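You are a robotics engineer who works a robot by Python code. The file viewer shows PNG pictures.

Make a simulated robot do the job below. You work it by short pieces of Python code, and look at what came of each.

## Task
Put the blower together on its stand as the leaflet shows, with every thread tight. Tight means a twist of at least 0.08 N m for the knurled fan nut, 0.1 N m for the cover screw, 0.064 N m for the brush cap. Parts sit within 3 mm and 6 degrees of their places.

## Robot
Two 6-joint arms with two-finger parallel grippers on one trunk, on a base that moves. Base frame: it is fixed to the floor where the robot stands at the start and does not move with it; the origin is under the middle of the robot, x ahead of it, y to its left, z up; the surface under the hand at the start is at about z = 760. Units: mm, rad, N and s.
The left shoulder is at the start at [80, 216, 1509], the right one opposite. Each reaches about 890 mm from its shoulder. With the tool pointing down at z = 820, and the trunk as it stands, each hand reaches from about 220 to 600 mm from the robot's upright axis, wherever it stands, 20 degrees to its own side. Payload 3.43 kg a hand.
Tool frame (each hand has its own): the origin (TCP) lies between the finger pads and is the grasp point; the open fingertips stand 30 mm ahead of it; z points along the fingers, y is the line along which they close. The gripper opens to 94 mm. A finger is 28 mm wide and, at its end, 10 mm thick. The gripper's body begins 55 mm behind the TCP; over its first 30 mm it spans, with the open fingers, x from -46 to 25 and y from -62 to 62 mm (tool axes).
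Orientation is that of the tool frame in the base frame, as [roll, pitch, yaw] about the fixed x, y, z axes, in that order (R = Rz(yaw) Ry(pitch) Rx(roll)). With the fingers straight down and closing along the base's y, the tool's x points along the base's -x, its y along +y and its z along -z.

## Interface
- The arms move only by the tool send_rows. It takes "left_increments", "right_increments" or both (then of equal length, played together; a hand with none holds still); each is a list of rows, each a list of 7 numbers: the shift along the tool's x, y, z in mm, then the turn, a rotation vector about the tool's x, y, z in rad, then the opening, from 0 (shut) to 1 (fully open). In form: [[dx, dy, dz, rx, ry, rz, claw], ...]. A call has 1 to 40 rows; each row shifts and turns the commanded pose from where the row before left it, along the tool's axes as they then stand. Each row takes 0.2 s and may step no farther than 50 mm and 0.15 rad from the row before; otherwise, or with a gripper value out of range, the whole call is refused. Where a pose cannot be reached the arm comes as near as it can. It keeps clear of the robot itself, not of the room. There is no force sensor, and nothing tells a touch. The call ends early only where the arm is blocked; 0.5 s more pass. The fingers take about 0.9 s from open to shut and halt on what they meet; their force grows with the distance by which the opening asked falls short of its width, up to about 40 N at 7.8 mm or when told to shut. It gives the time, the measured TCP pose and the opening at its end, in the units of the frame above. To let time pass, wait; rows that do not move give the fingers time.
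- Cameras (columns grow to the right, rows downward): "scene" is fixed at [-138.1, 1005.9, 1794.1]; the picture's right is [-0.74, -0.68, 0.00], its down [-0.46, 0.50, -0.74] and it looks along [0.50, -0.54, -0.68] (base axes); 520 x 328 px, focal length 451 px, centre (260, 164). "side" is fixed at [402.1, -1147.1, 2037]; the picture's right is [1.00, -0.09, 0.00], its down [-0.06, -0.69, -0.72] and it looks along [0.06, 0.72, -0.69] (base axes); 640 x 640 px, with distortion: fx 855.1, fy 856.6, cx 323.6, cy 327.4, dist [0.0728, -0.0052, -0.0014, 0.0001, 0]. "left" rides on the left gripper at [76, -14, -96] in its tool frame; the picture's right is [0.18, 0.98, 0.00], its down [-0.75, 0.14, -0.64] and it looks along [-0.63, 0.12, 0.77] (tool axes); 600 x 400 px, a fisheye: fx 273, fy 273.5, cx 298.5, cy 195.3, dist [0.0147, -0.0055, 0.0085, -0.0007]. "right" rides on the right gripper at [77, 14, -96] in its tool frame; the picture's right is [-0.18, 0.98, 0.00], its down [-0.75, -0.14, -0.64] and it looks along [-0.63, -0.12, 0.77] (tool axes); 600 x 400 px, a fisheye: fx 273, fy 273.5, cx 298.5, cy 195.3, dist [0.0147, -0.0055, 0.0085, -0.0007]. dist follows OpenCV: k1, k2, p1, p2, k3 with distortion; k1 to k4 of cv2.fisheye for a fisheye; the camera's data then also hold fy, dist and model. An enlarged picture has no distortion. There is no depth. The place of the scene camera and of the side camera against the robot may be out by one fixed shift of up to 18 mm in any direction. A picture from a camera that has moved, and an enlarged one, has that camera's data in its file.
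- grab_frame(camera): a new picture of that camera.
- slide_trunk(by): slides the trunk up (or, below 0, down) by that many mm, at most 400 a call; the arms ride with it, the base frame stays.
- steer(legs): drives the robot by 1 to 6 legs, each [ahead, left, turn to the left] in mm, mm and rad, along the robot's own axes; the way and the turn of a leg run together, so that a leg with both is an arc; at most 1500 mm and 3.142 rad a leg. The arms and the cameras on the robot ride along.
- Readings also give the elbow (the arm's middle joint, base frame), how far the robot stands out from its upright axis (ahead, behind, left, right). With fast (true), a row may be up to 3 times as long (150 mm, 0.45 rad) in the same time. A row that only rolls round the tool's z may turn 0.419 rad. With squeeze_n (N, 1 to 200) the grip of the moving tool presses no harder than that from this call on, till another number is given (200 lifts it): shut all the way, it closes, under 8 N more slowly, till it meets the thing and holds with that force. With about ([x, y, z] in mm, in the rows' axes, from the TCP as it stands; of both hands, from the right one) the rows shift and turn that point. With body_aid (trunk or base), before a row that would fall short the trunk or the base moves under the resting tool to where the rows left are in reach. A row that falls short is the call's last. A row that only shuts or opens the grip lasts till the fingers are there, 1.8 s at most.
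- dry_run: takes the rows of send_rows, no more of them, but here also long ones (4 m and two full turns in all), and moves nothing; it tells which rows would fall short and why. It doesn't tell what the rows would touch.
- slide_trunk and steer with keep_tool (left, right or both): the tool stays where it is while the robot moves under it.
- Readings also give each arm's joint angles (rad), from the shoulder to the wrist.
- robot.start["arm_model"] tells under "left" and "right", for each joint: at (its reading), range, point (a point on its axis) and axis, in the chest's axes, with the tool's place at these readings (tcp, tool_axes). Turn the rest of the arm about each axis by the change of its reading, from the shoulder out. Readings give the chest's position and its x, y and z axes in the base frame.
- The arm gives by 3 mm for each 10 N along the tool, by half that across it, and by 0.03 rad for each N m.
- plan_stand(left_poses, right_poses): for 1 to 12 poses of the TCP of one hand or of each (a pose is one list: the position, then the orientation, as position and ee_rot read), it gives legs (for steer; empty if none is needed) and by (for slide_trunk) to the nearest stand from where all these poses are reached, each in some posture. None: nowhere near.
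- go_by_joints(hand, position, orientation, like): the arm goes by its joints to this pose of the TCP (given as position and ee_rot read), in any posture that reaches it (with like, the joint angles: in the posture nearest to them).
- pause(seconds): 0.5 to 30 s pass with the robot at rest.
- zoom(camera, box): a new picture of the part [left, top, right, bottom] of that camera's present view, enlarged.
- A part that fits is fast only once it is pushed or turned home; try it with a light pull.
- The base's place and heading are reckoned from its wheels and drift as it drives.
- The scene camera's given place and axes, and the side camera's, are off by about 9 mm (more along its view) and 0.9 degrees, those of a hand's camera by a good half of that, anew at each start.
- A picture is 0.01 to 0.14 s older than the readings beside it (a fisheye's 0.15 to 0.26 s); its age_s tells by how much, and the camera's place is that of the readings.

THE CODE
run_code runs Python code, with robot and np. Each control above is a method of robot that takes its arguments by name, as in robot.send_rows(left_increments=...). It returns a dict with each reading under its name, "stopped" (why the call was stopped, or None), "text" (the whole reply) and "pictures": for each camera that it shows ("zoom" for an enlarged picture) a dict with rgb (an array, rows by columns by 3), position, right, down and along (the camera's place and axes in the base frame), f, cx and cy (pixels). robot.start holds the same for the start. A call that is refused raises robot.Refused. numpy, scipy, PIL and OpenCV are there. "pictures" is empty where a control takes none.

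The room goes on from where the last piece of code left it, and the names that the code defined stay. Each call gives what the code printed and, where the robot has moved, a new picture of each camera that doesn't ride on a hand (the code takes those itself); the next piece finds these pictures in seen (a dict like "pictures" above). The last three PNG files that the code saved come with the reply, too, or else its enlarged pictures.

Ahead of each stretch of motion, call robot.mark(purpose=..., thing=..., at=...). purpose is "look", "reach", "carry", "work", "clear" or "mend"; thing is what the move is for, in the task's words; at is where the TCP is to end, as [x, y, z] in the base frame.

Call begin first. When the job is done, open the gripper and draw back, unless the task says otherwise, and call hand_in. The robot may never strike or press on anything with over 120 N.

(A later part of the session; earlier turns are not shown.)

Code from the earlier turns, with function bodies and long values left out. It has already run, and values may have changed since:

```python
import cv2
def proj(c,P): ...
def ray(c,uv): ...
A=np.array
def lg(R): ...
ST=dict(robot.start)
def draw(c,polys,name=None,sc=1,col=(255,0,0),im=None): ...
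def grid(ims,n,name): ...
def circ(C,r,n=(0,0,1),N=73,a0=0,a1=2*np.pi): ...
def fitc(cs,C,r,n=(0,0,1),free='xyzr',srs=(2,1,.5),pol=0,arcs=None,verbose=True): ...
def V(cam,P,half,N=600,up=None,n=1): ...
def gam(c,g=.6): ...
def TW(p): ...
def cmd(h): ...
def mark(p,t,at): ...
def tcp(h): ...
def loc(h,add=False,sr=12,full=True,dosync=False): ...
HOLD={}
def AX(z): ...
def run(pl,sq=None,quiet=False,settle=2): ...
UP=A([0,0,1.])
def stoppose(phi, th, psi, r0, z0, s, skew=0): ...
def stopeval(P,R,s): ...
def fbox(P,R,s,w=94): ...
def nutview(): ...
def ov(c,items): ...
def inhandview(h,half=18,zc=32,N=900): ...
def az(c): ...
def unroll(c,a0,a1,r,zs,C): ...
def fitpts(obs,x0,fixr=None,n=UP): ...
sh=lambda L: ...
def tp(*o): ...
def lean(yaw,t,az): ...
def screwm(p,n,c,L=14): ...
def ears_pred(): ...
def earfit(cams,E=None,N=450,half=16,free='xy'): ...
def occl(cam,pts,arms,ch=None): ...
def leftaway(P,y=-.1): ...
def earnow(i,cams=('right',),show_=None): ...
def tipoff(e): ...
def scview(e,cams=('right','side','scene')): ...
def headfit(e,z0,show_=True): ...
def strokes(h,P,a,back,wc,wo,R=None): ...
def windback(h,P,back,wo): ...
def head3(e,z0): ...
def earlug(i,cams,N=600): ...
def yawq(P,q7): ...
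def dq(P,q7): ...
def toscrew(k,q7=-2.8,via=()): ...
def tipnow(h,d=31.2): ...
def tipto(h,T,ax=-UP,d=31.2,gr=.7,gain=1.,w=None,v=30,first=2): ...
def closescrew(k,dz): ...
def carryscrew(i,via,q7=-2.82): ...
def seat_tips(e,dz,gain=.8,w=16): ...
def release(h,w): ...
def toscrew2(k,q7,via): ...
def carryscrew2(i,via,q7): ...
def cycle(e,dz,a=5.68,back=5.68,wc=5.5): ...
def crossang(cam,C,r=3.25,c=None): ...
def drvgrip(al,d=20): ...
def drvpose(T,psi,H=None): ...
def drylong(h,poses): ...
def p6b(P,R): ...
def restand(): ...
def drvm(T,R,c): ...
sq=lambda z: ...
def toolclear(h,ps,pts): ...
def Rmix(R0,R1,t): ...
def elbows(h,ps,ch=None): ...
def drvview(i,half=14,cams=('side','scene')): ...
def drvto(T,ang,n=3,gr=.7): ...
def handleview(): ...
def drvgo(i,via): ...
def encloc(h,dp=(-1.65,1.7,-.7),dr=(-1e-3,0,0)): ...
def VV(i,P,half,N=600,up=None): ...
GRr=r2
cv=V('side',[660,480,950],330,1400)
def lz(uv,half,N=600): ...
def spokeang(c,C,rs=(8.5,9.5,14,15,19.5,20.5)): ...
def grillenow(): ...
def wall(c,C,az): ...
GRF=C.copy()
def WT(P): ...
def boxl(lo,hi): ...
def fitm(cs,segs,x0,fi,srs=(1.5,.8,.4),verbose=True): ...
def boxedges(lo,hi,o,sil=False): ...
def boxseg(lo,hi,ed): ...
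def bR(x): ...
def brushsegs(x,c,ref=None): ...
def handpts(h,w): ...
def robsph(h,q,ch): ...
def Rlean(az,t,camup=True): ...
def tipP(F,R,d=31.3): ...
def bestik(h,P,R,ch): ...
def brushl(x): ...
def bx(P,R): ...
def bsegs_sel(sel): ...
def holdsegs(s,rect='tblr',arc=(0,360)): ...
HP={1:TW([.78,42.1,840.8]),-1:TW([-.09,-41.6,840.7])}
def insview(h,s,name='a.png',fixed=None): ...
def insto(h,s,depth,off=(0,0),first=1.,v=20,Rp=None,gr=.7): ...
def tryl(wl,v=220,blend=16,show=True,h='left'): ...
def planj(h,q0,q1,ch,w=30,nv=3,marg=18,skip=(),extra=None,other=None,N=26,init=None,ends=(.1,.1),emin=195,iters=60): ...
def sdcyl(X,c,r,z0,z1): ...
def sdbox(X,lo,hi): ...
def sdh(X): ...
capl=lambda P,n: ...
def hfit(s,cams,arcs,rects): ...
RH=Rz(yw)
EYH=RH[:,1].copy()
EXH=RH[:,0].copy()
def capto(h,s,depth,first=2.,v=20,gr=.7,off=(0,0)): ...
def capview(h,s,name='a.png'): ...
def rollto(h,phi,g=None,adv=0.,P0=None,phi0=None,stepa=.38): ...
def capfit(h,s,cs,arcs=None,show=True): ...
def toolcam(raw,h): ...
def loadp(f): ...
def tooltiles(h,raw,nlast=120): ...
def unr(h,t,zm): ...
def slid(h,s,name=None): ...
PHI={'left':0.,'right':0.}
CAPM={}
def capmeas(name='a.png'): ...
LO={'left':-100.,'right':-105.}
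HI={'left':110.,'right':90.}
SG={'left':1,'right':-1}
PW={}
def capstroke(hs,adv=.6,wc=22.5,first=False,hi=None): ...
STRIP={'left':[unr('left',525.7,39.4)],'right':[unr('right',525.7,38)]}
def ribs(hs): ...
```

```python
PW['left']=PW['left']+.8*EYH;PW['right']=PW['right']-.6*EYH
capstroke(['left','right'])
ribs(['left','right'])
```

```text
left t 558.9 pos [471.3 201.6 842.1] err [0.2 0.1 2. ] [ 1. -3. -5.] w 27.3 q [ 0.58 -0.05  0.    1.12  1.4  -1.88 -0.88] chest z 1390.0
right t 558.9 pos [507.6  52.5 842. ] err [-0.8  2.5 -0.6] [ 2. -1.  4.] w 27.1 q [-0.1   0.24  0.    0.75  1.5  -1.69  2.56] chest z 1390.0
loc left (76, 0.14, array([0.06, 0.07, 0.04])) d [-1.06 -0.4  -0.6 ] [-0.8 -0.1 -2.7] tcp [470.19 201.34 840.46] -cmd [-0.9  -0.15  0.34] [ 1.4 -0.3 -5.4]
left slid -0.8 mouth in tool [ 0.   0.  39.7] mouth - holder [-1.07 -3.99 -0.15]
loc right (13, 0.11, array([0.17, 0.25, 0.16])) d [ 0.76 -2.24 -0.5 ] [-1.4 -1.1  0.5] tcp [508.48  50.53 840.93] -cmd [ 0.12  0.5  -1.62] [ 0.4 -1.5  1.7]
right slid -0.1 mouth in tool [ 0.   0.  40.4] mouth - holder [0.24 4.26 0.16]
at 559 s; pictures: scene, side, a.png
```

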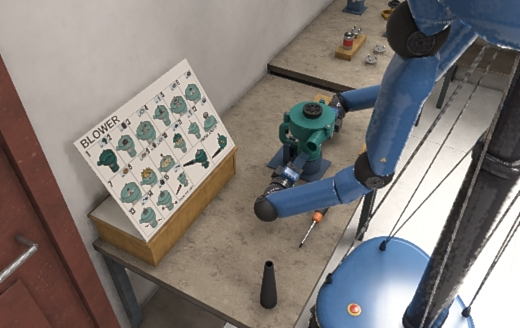

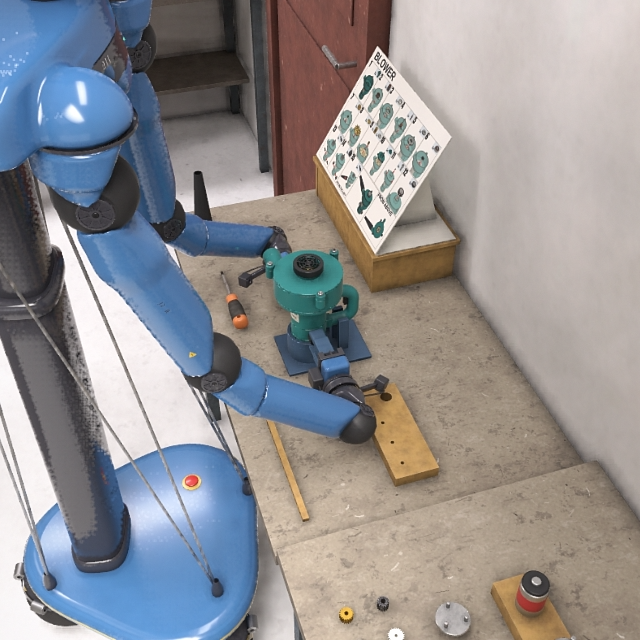

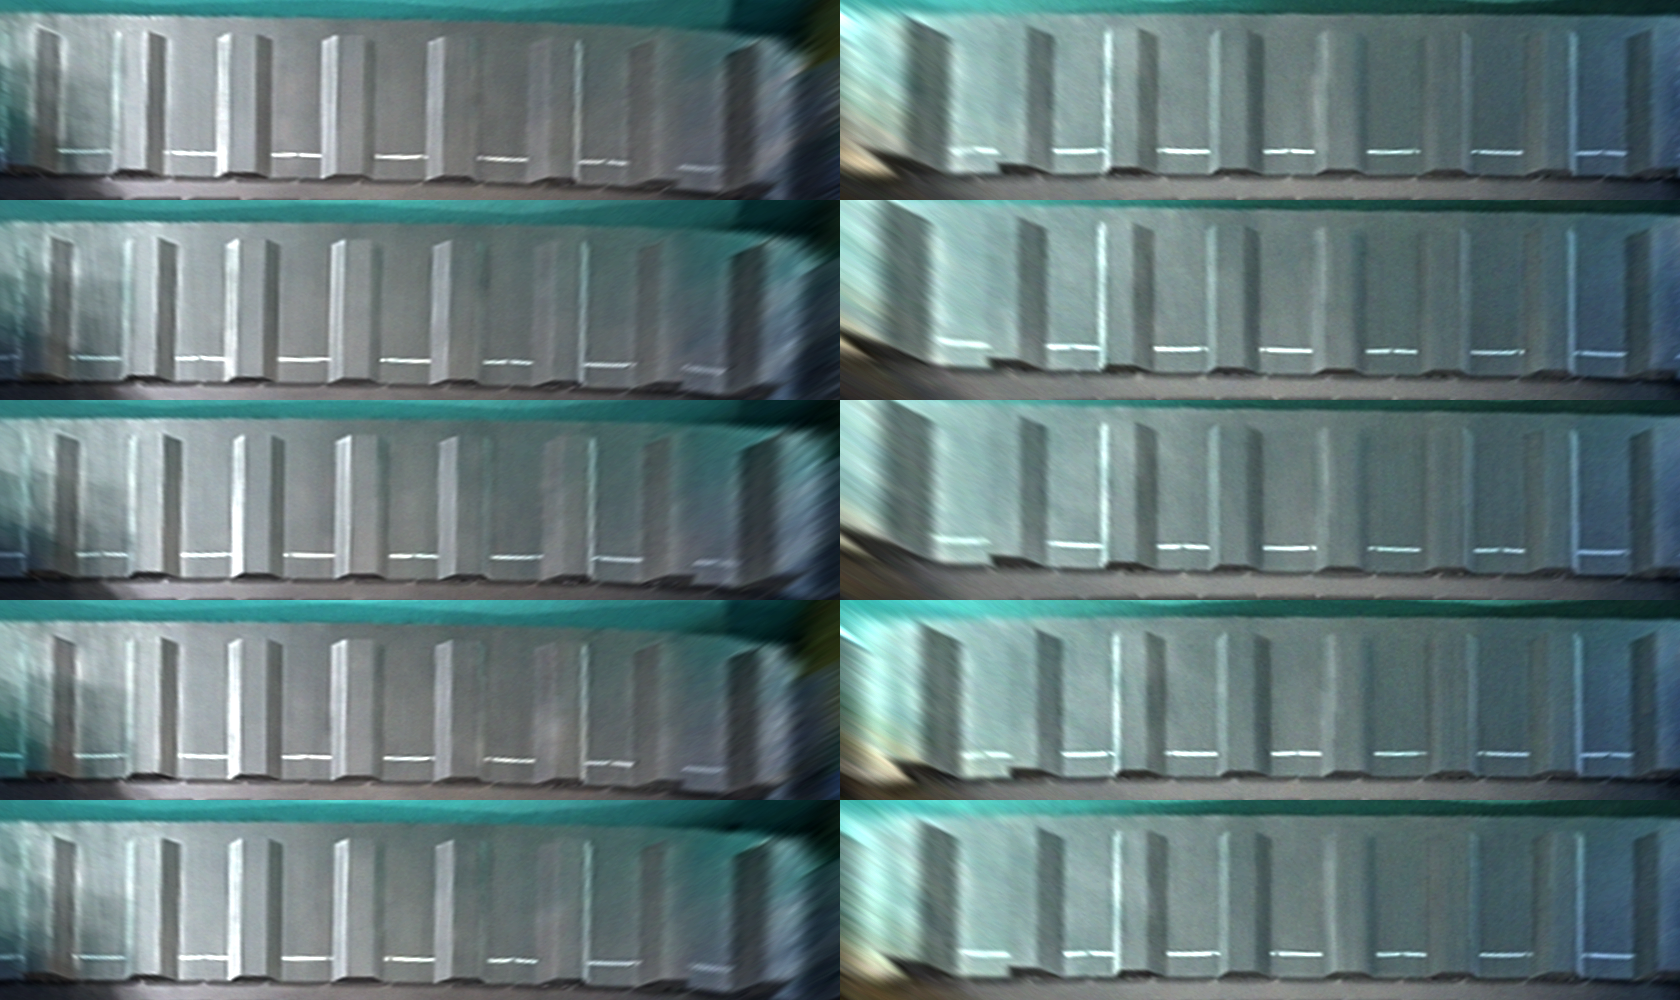

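```python
PW['left']=PW['left']+.6*EYH;PW['right']=PW['right']-.5*EYH
capstroke(['left','right'])
STRIP={h:v[-2:] for h,v in STRIP.items()}
ribs(['left','right'])
```

```text
left t 566.5 pos [471.8 199.6 842. ] err [ 0.7 -1.9  1.9] [-5.  2. -2.] w 27.4 q [ 0.58 -0.05  0.    1.12  1.41 -1.88 -0.87] chest z 1390.0
right t 566.5 pos [508.9  53.5 842.9] err [0.6 3.4 0.3] [-3. -3. -2.] w 27.2 q [-0.1   0.23  0.    0.78  1.5  -1.68  2.57] chest z 1390.0
loc left (7, 0.21, array([0.31, 0.13, 0.21])) d [-2.53 -0.48 -2.61] [ -3.3 -11.8   4.4] tcp [469.91 201.82 841.47] -cmd [-1.19  0.33  1.35] [-6.7 -7.9 -0.6]
left slid 1.6 mouth in tool [ 0.   0.  42.1] mouth - holder [-1.03 -5.85  1.28]
loc right (11, 0.13, array([0.19, 0.31, 0.16])) d [ 0.84 -1.87 -1.54] [-3.3  1.2  0.8] tcp [508.89  51.53 841.14] -cmd [ 0.56  1.4  -1.41] [-5.5 -1.7 -2.7]
right slid -2.4 mouth in tool [ 0.   0.  38.1] mouth - holder [1.07 2.83 0.16]
at 567 s; pictures: scene, side, a.png
```

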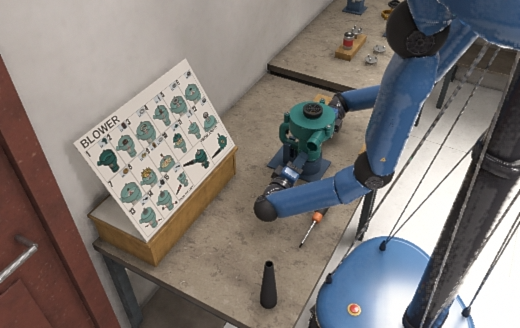

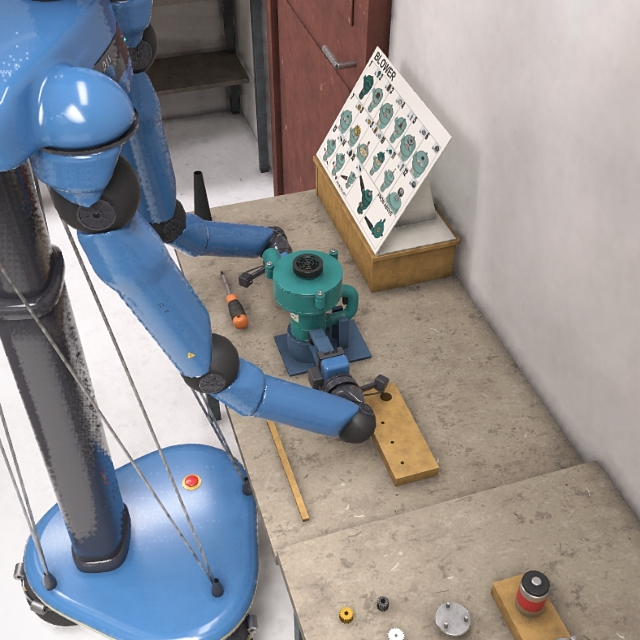

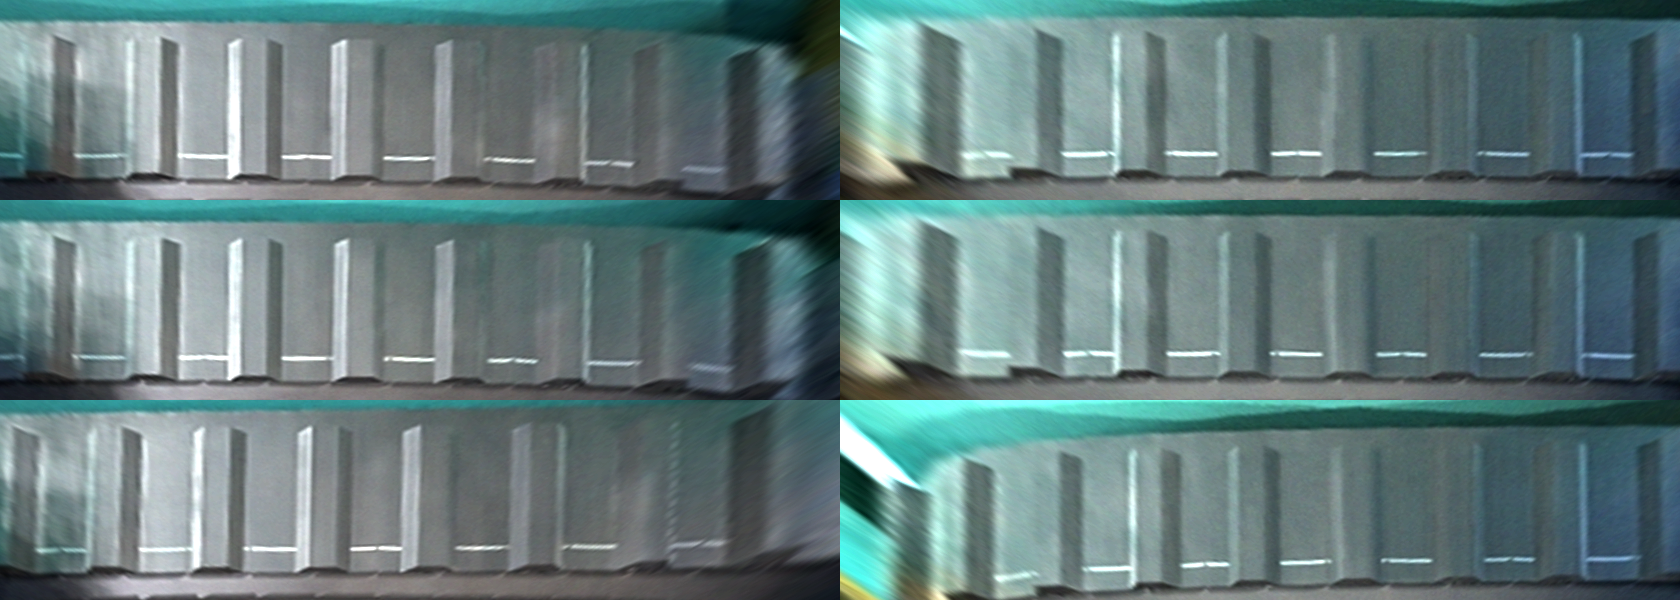

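```python
def grpos(name=None):
    cs=[V('side',GRF,45,500),V('scene',GRF,45,500)]
    C,r,n_=fitc(cs,GRF,GRr,free='xyz',srs=(4,2,1,.5),verbose=False);print('grille moved',(RH.T@(C-GRF)).round(2))
    return C,[draw(gam(c,.7),[circ(C,GRr)]) for c in cs]
C,ims=grpos()
ims+=[gam(V('left',HP[1]+6*EYH,28,500,up=UP),.7),gam(V('right',HP[-1]-6*EYH,28,500,up=UP),.7),V('scene',TW([0,0,880]),140,500),V('side',TW([0,0,880]),140,500)]
grid(ims,3,'a.png')
```

```text
grille moved [-0.91 -0.35  0.13]
at 567 s; pictures: a.png
```

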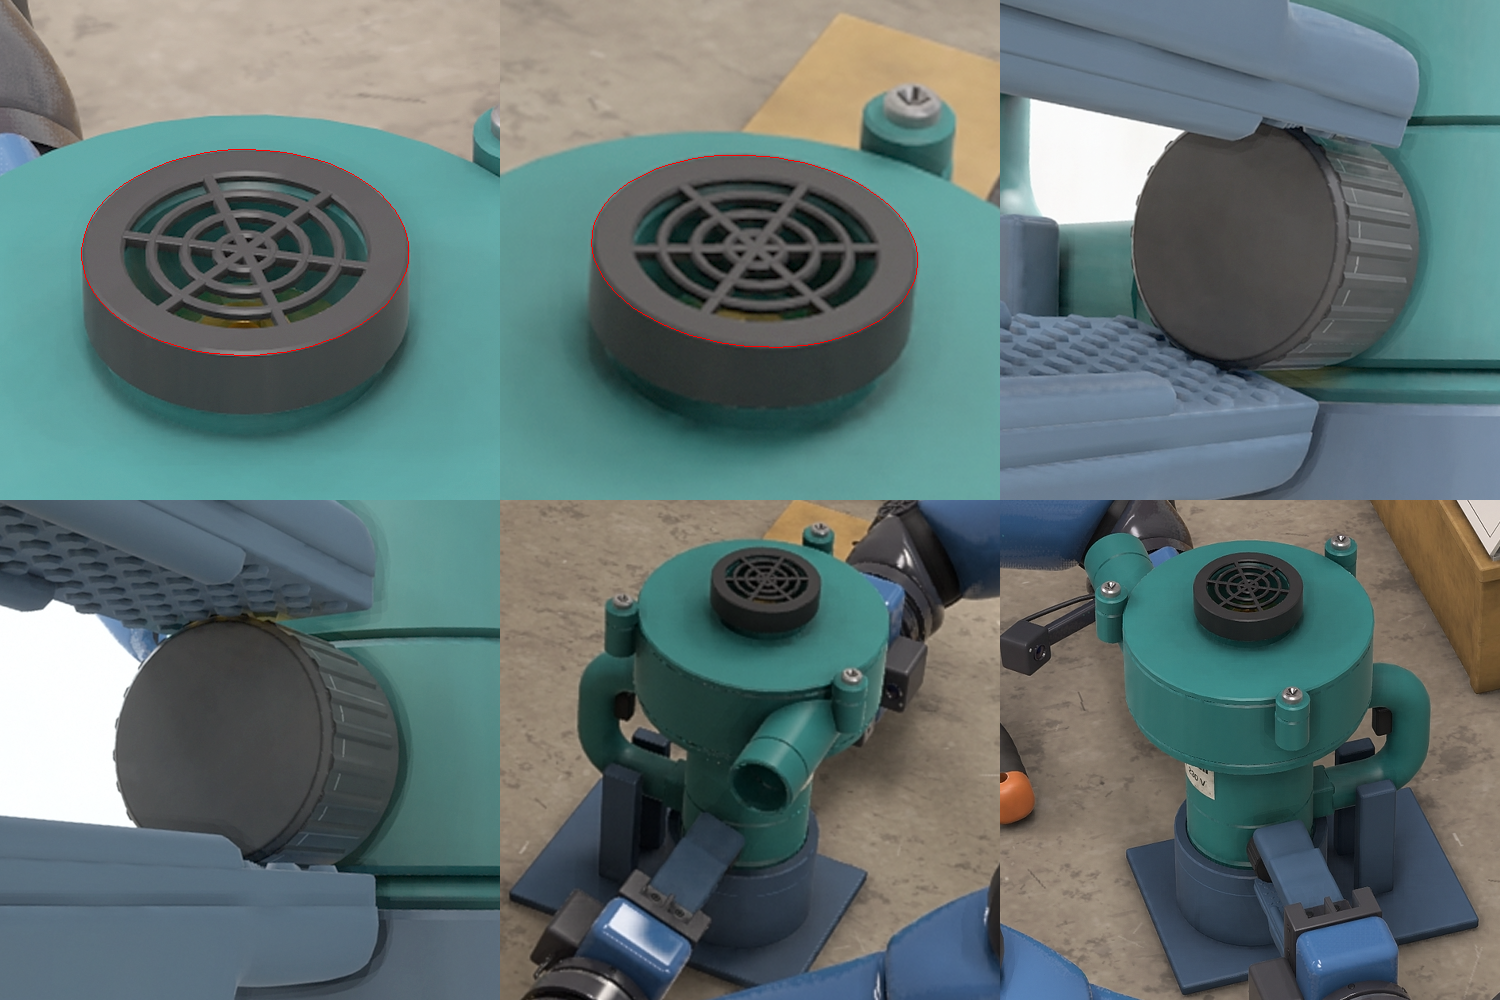

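```python
pl={}
for h,s in SG.items():
    P,R=cmd(h);pl[h]=[(P,R,37),(P,R,37)]+rollto(h,-22,g=37,adv=-.3)
run(pl,settle=4);PHI={'left':-22.,'right':-22.}
capmeas('b.png')
def unw(h,s,cam=None):
    c=V(cam or h,CAPM[s]+9*s*EYH,18,900,up=UP)
    a,z=np.meshgrid(np.radians(np.linspace(-60,60,840)),np.linspace(-1,19,200));a=a.ravel();z=z.ravel()
    X=CAPM[s]+np.outer(z,s*EYH)+14*np.outer(np.cos(a),UP)+14*np.outer(np.sin(a),-s*EXH)
    uv=proj(c,X).reshape(200,840,2).astype(np.float32);im=cv2.remap(c['rgb'],uv[...,0],uv[...,1],cv2.INTER_LINEAR)
    return np.clip((im.astype(float)/np.median(im))**1.3*110,0,255).astype(np.uint8)
U0=[unw('left',1),unw('right',-1)];grid(U0,2,'a.png')
```

```text
left t 570.1 pos [472.  201.4 840.7] err [ 1.  -0.4  0.6] [2. 0. 0.] w 37.3 q [ 0.58 -0.05  0.    1.12  1.4  -1.87  1.43] chest z 1390.0
right t 570.1 pos [508.7  53.8 842.6] err [0.3 4.  0. ] [-5.  0. -3.] w 37.0 q [-0.1   0.22  0.    0.78  1.5  -1.67  0.62] chest z 1390.0
loc left (70, 0.07, array([0.1 , 0.08, 0.14])) d [-1.09 -1.22 -1.92] [-0.4  2.9  0.9] tcp [471.19 201.55 840.68] -cmd [ 0.17 -0.22  0.56] [0.8 1.5 1.3]
left mouth T [ -0.55  35.7  840.75] in tool [-0.53  0.96 41.52] tool axis [ 0.007 -1.     0.005]
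loc right (133, 0.21, array([0.05, 0.03, 0.03])) d [ 0.37 -1.1  -0.68] [ 1.2 -2.3 -0.1] tcp [508.41  51.77 840.91] -cmd [ 0.01  1.93 -1.64] [-2.4 -0.5 -4.7]
right mouth T [ -0.16 -36.87 840.75] in tool [ 0.5  -1.21 40.24] tool axis [ 0.002  1.    -0.004]
mouth to mouth 72.57
at 570 s; pictures: scene, side, b.png, a.png
```

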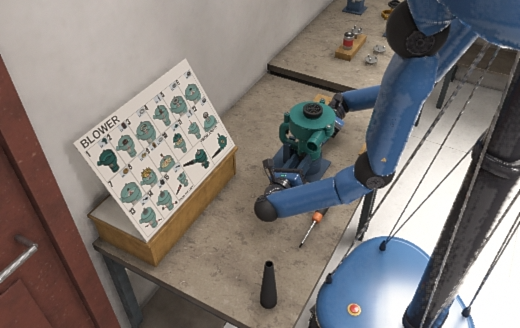

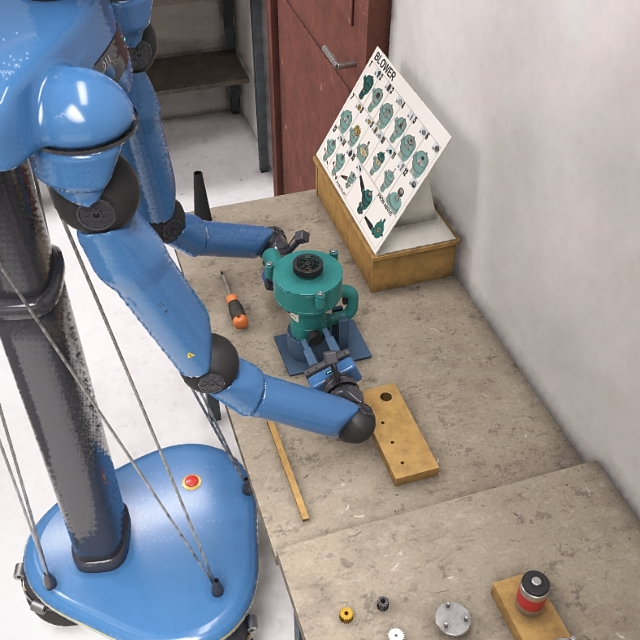

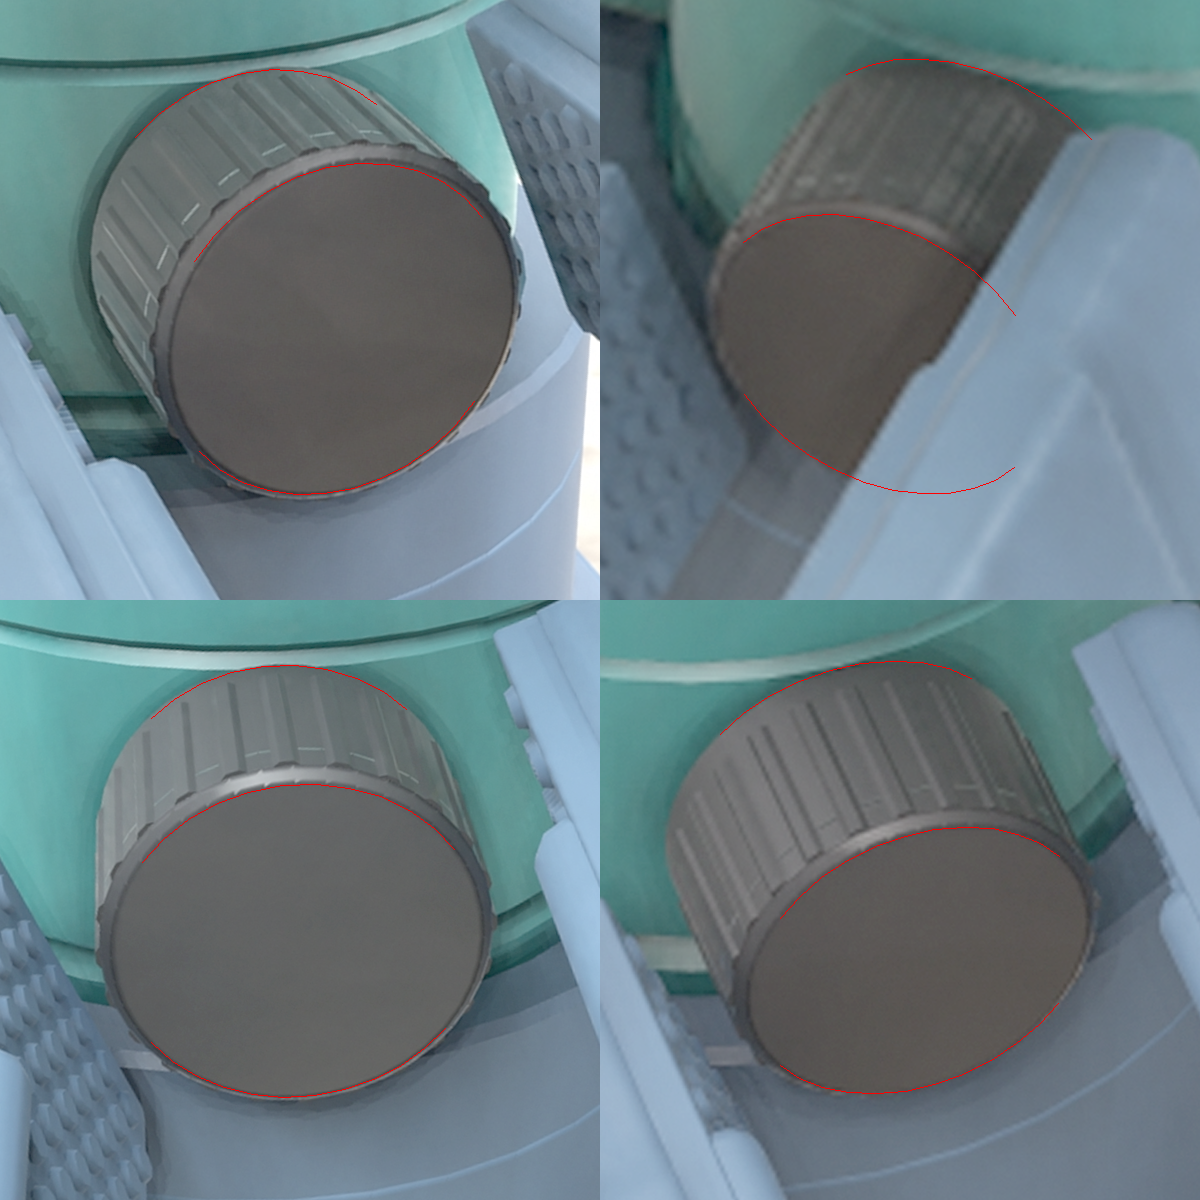

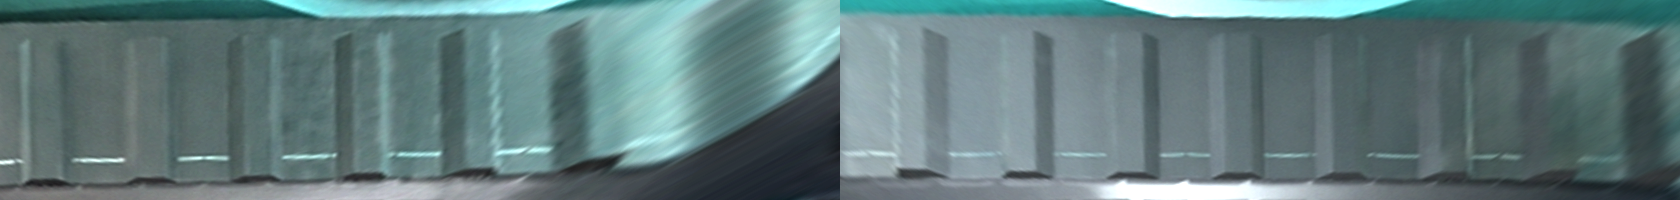

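```python
pl={}
for h,s in SG.items():
    P,R=cmd(h);p,r=tcp(h);e=CAPM[s]-p;e-=(e@r[:,2])*r[:,2];P=P+.7*e
    pl[h]=[(P,R,30),(P,R,22.5),(P,R,22.5)]+rollto(h,0,g=22.5,P0=P,stepa=.13)
run(pl,settle=3);PHI={'left':0.,'right':0.}
loc('left');loc('right');T0={h:tcp(h) for h in SG};C,_=grpos()
U1=[unw('left',1),unw('right',-1)];grid(U0+U1,2,'a.png')
```

```text
left t 572.9 pos [471.2 200.5 839.9] err [ 0.9 -1.1 -0.1] [ 2.  4. -1.] w 27.2 q [ 0.58 -0.05  0.    1.12  1.4  -1.87  1.04] chest z 1390.1
right t 572.9 pos [509.2  53.9 842.5] err [ 1.7  4.3 -0.1] [ 1. -4.  1.] w 26.6 q [-0.1   0.23  0.    0.78  1.5  -1.68  1.  ] chest z 1390.1
loc left (154, 0.12, array([0.04, 0.03, 0.03])) d [-1.79 -0.76 -1.91] [-0.5  0.1  0.5] tcp [470.56 200.89 840.19] -cmd [ 0.28 -0.7   0.16] [-0.7  5.7  0.7]
loc right (131, 0.13, array([0.05, 0.03, 0.03])) d [ 0.9  -2.94 -1.38] [ 1.4 -2.1  0.2] tcp [507.71  51.   841.46] -cmd [ 0.2   1.37 -1.09] [ 2.7 -5.2 -2. ]
grille moved [-0.47 -0.56  0.09]
at 573 s; pictures: scene, side, a.png
```

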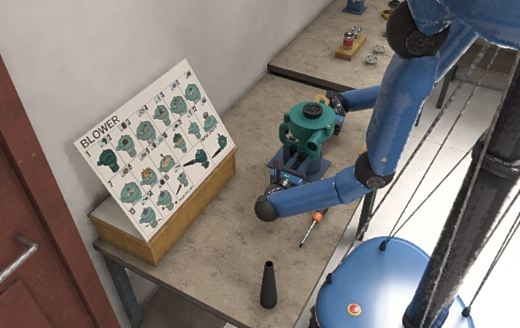

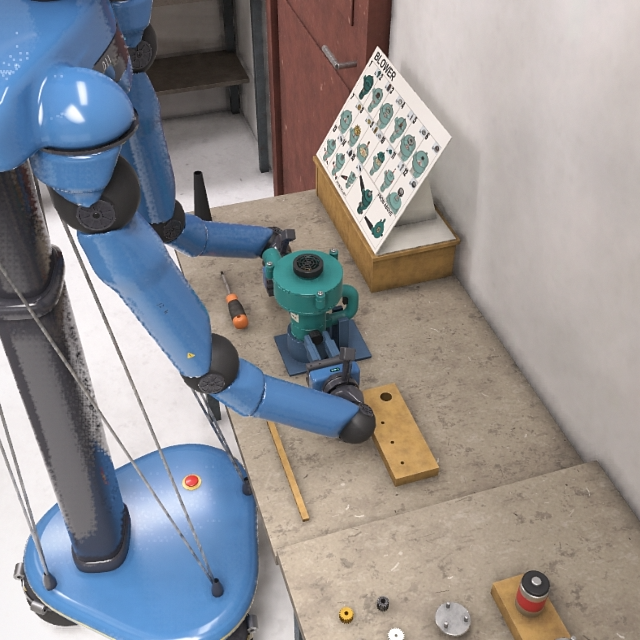

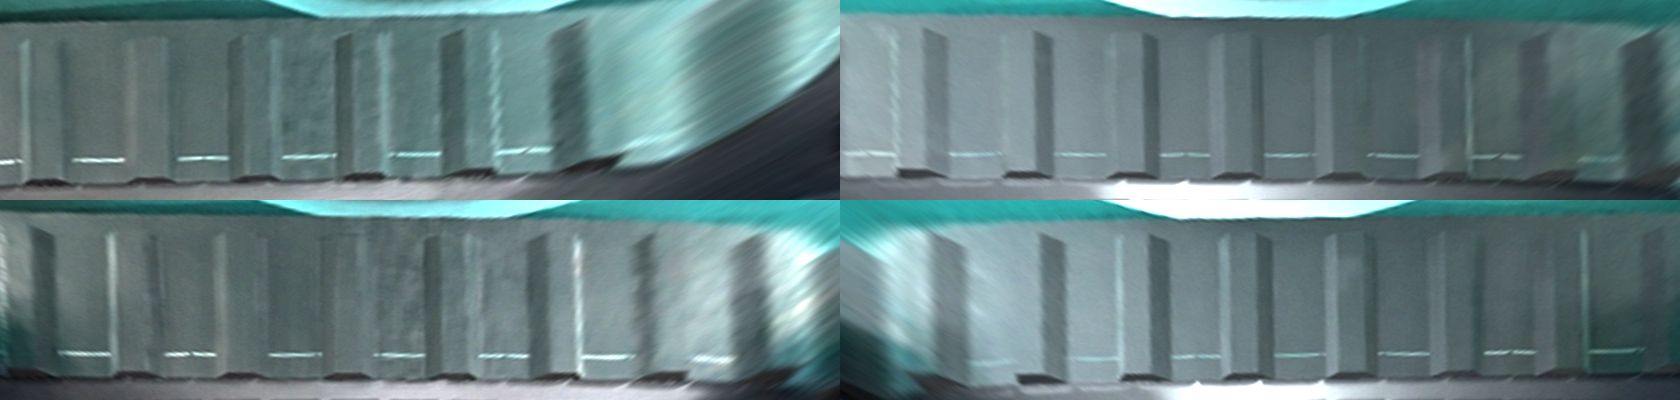

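```python
mark('clear','brush cap',cmd('left')[0]+30*EYH)
run({h:[(*cmd(h)[:2],40)] for h in SG},settle=3)
for h in SG:
    loc(h);p0,r0=T0[h];p,r=tcp(h);d=r.T@lg(r@r0.T);print(h,'spring back',(p-p0).round(2),(d*1e3).round(2),'N m',round(d[2]/.03,3))
capmeas('b.png');U2=[unw('left',1),unw('right',-1)];grid(U0+U2,2,'a.png');C,_=grpos()
```

```text
left t 574.7 pos [471.2 201.2 840.3] err [ 0.9 -0.4  0.3] [ 1.  5. -1.] w 40.2 q [ 0.59 -0.05  0.    1.12  1.4  -1.88  1.04] chest z 1390.0
right t 574.7 pos [509.3  54.  842.3] err [ 1.8  4.4 -0.3] [-6.  3.  4.] w 39.5 q [-0.1   0.22  0.    0.78  1.5  -1.68  1.01] chest z 1390.0
loc left (136, 0.12, array([0.04, 0.03, 0.03])) d [-1.79 -0.68 -2.17] [-1.2  0.6 -0.3] tcp [470.   201.75 839.95] -cmd [-0.28  0.16 -0.08] [-0.5  5.6  0.9]
left spring back [-0.56  0.86 -0.24] [ 0.15 -0.15  0.15] N m 0.005
loc right (122, 0.14, array([0.05, 0.04, 0.03])) d [-0.06 -2.34 -0.56] [ 1.1 -1.8  0.4] tcp [507.76  51.15 841.4 ] -cmd [ 0.24  1.52 -1.16] [-3.5  1.8 -2. ]
right spring back [ 0.05  0.15 -0.06] [ 0.04 -4.36  8.26] N m 0.275
loc left (124, 0.12, array([0.05, 0.03, 0.03])) d [-1.79 -0.68 -2.16] [-1.2  0.6 -0.4] tcp [470.   201.75 839.96] -cmd [-0.28  0.16 -0.07] [-0.5  5.6  0.8]
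left mouth T [ -0.47  35.3  840.75] in tool [ 0.57 -0.12 42.41] tool axis [ 0.006 -1.     0.005]
loc right (121, 0.14, array([0.05, 0.04, 0.03])) d [-0.04 -2.35 -0.56] [ 1.1 -1.8  0.5] tcp [507.77  51.14 841.39] -cmd [ 0.26  1.51 -1.16] [-3.4  1.8 -2. ]
right mouth T [  0.02 -36.53 840.75] in tool [-0.45 -0.24 41.05] tool axis [-0.001  1.    -0.005]
mouth to mouth 71.84
grille moved [-0.46 -0.56  0.09]
at 575 s; pictures: scene, side, b.png, a.png
```

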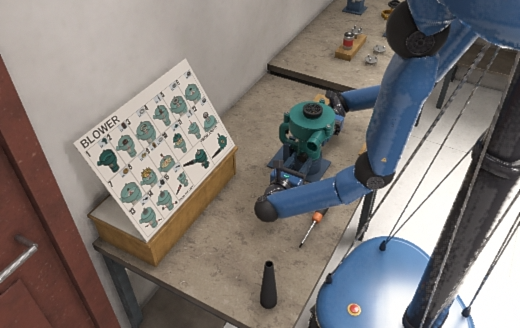

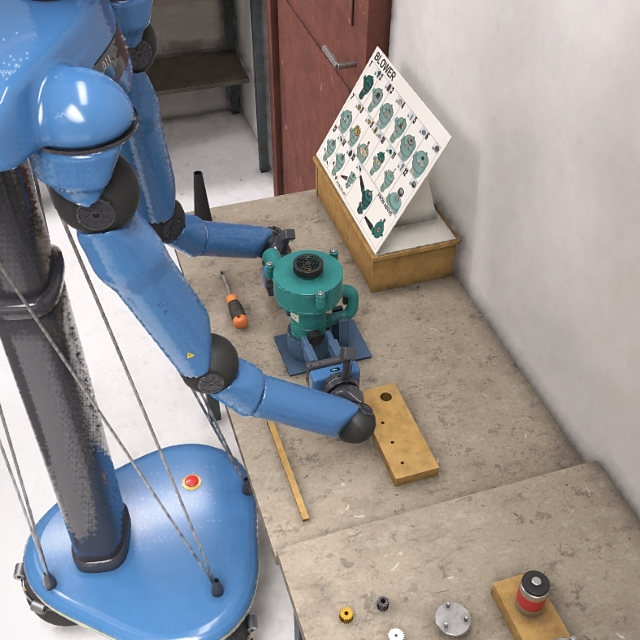

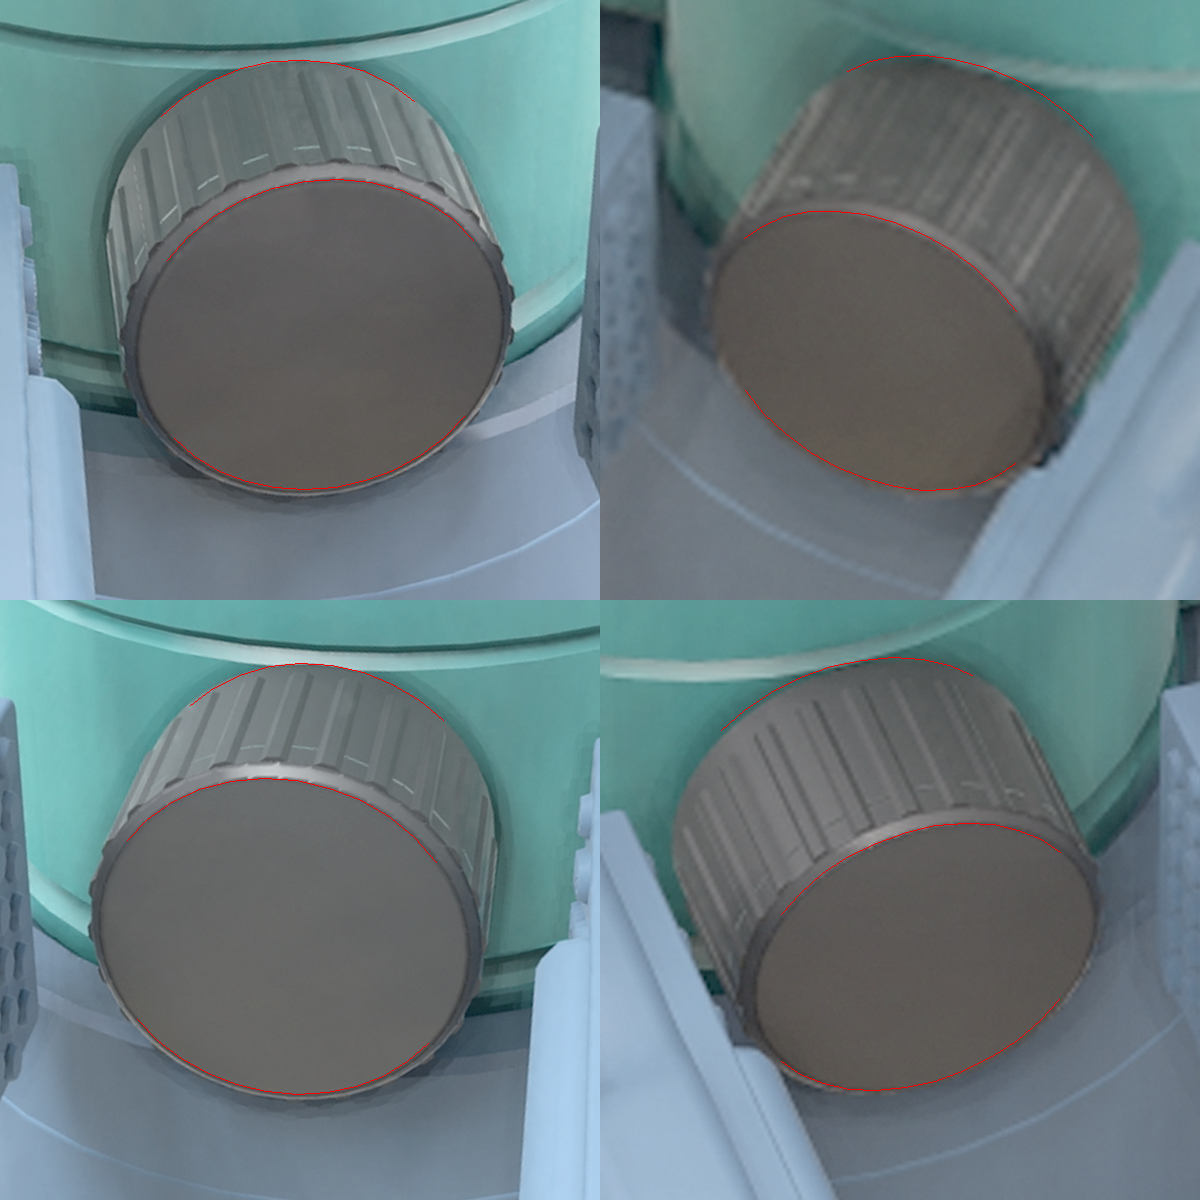

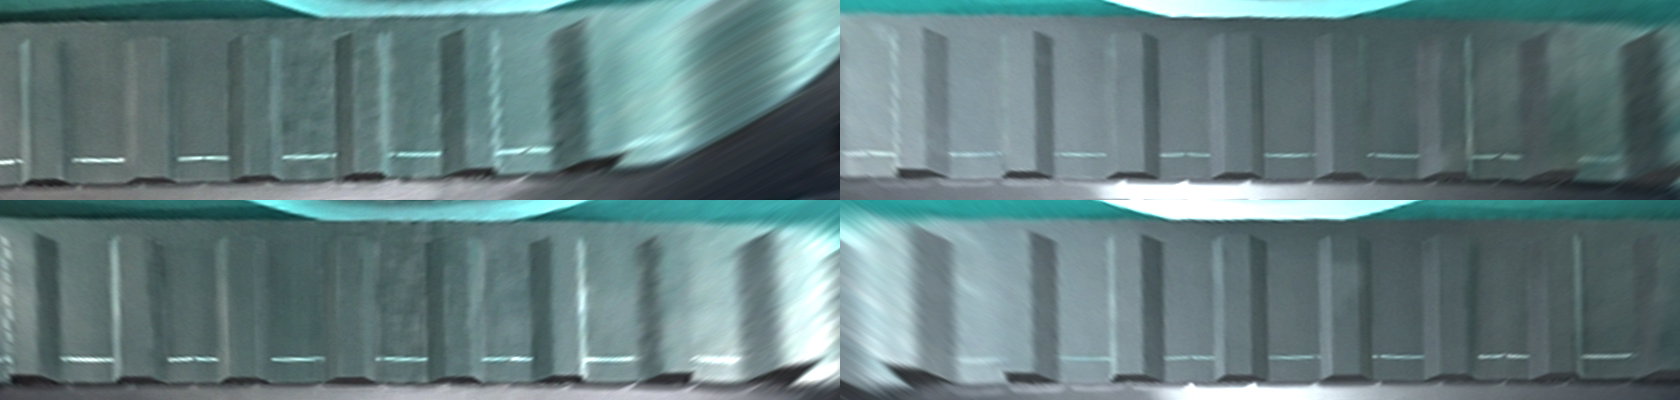

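```python
N0=A([259.3,572.9,840.])
nv=[V('scene',N0,100,900,up=UP),VV(0,N0,100,900,up=UP)]
print(occl('side',[N0,N0+[0,0,70]],[(h,ST[h+'_joint angles'],40) for h in SG]))
nv[1]=VV(14,N0,100,900,up=UP)
grid([gam(c,.6) for c in nv],2,'a.png')
P=cv['position']+ray(cv,(660,790))*1850
grid([lz((665,780),55,900),lz((585,700),42,900)],2,'b.png')
```

```text
[26, 27]
at 575 s; pictures: a.png, b.png
```

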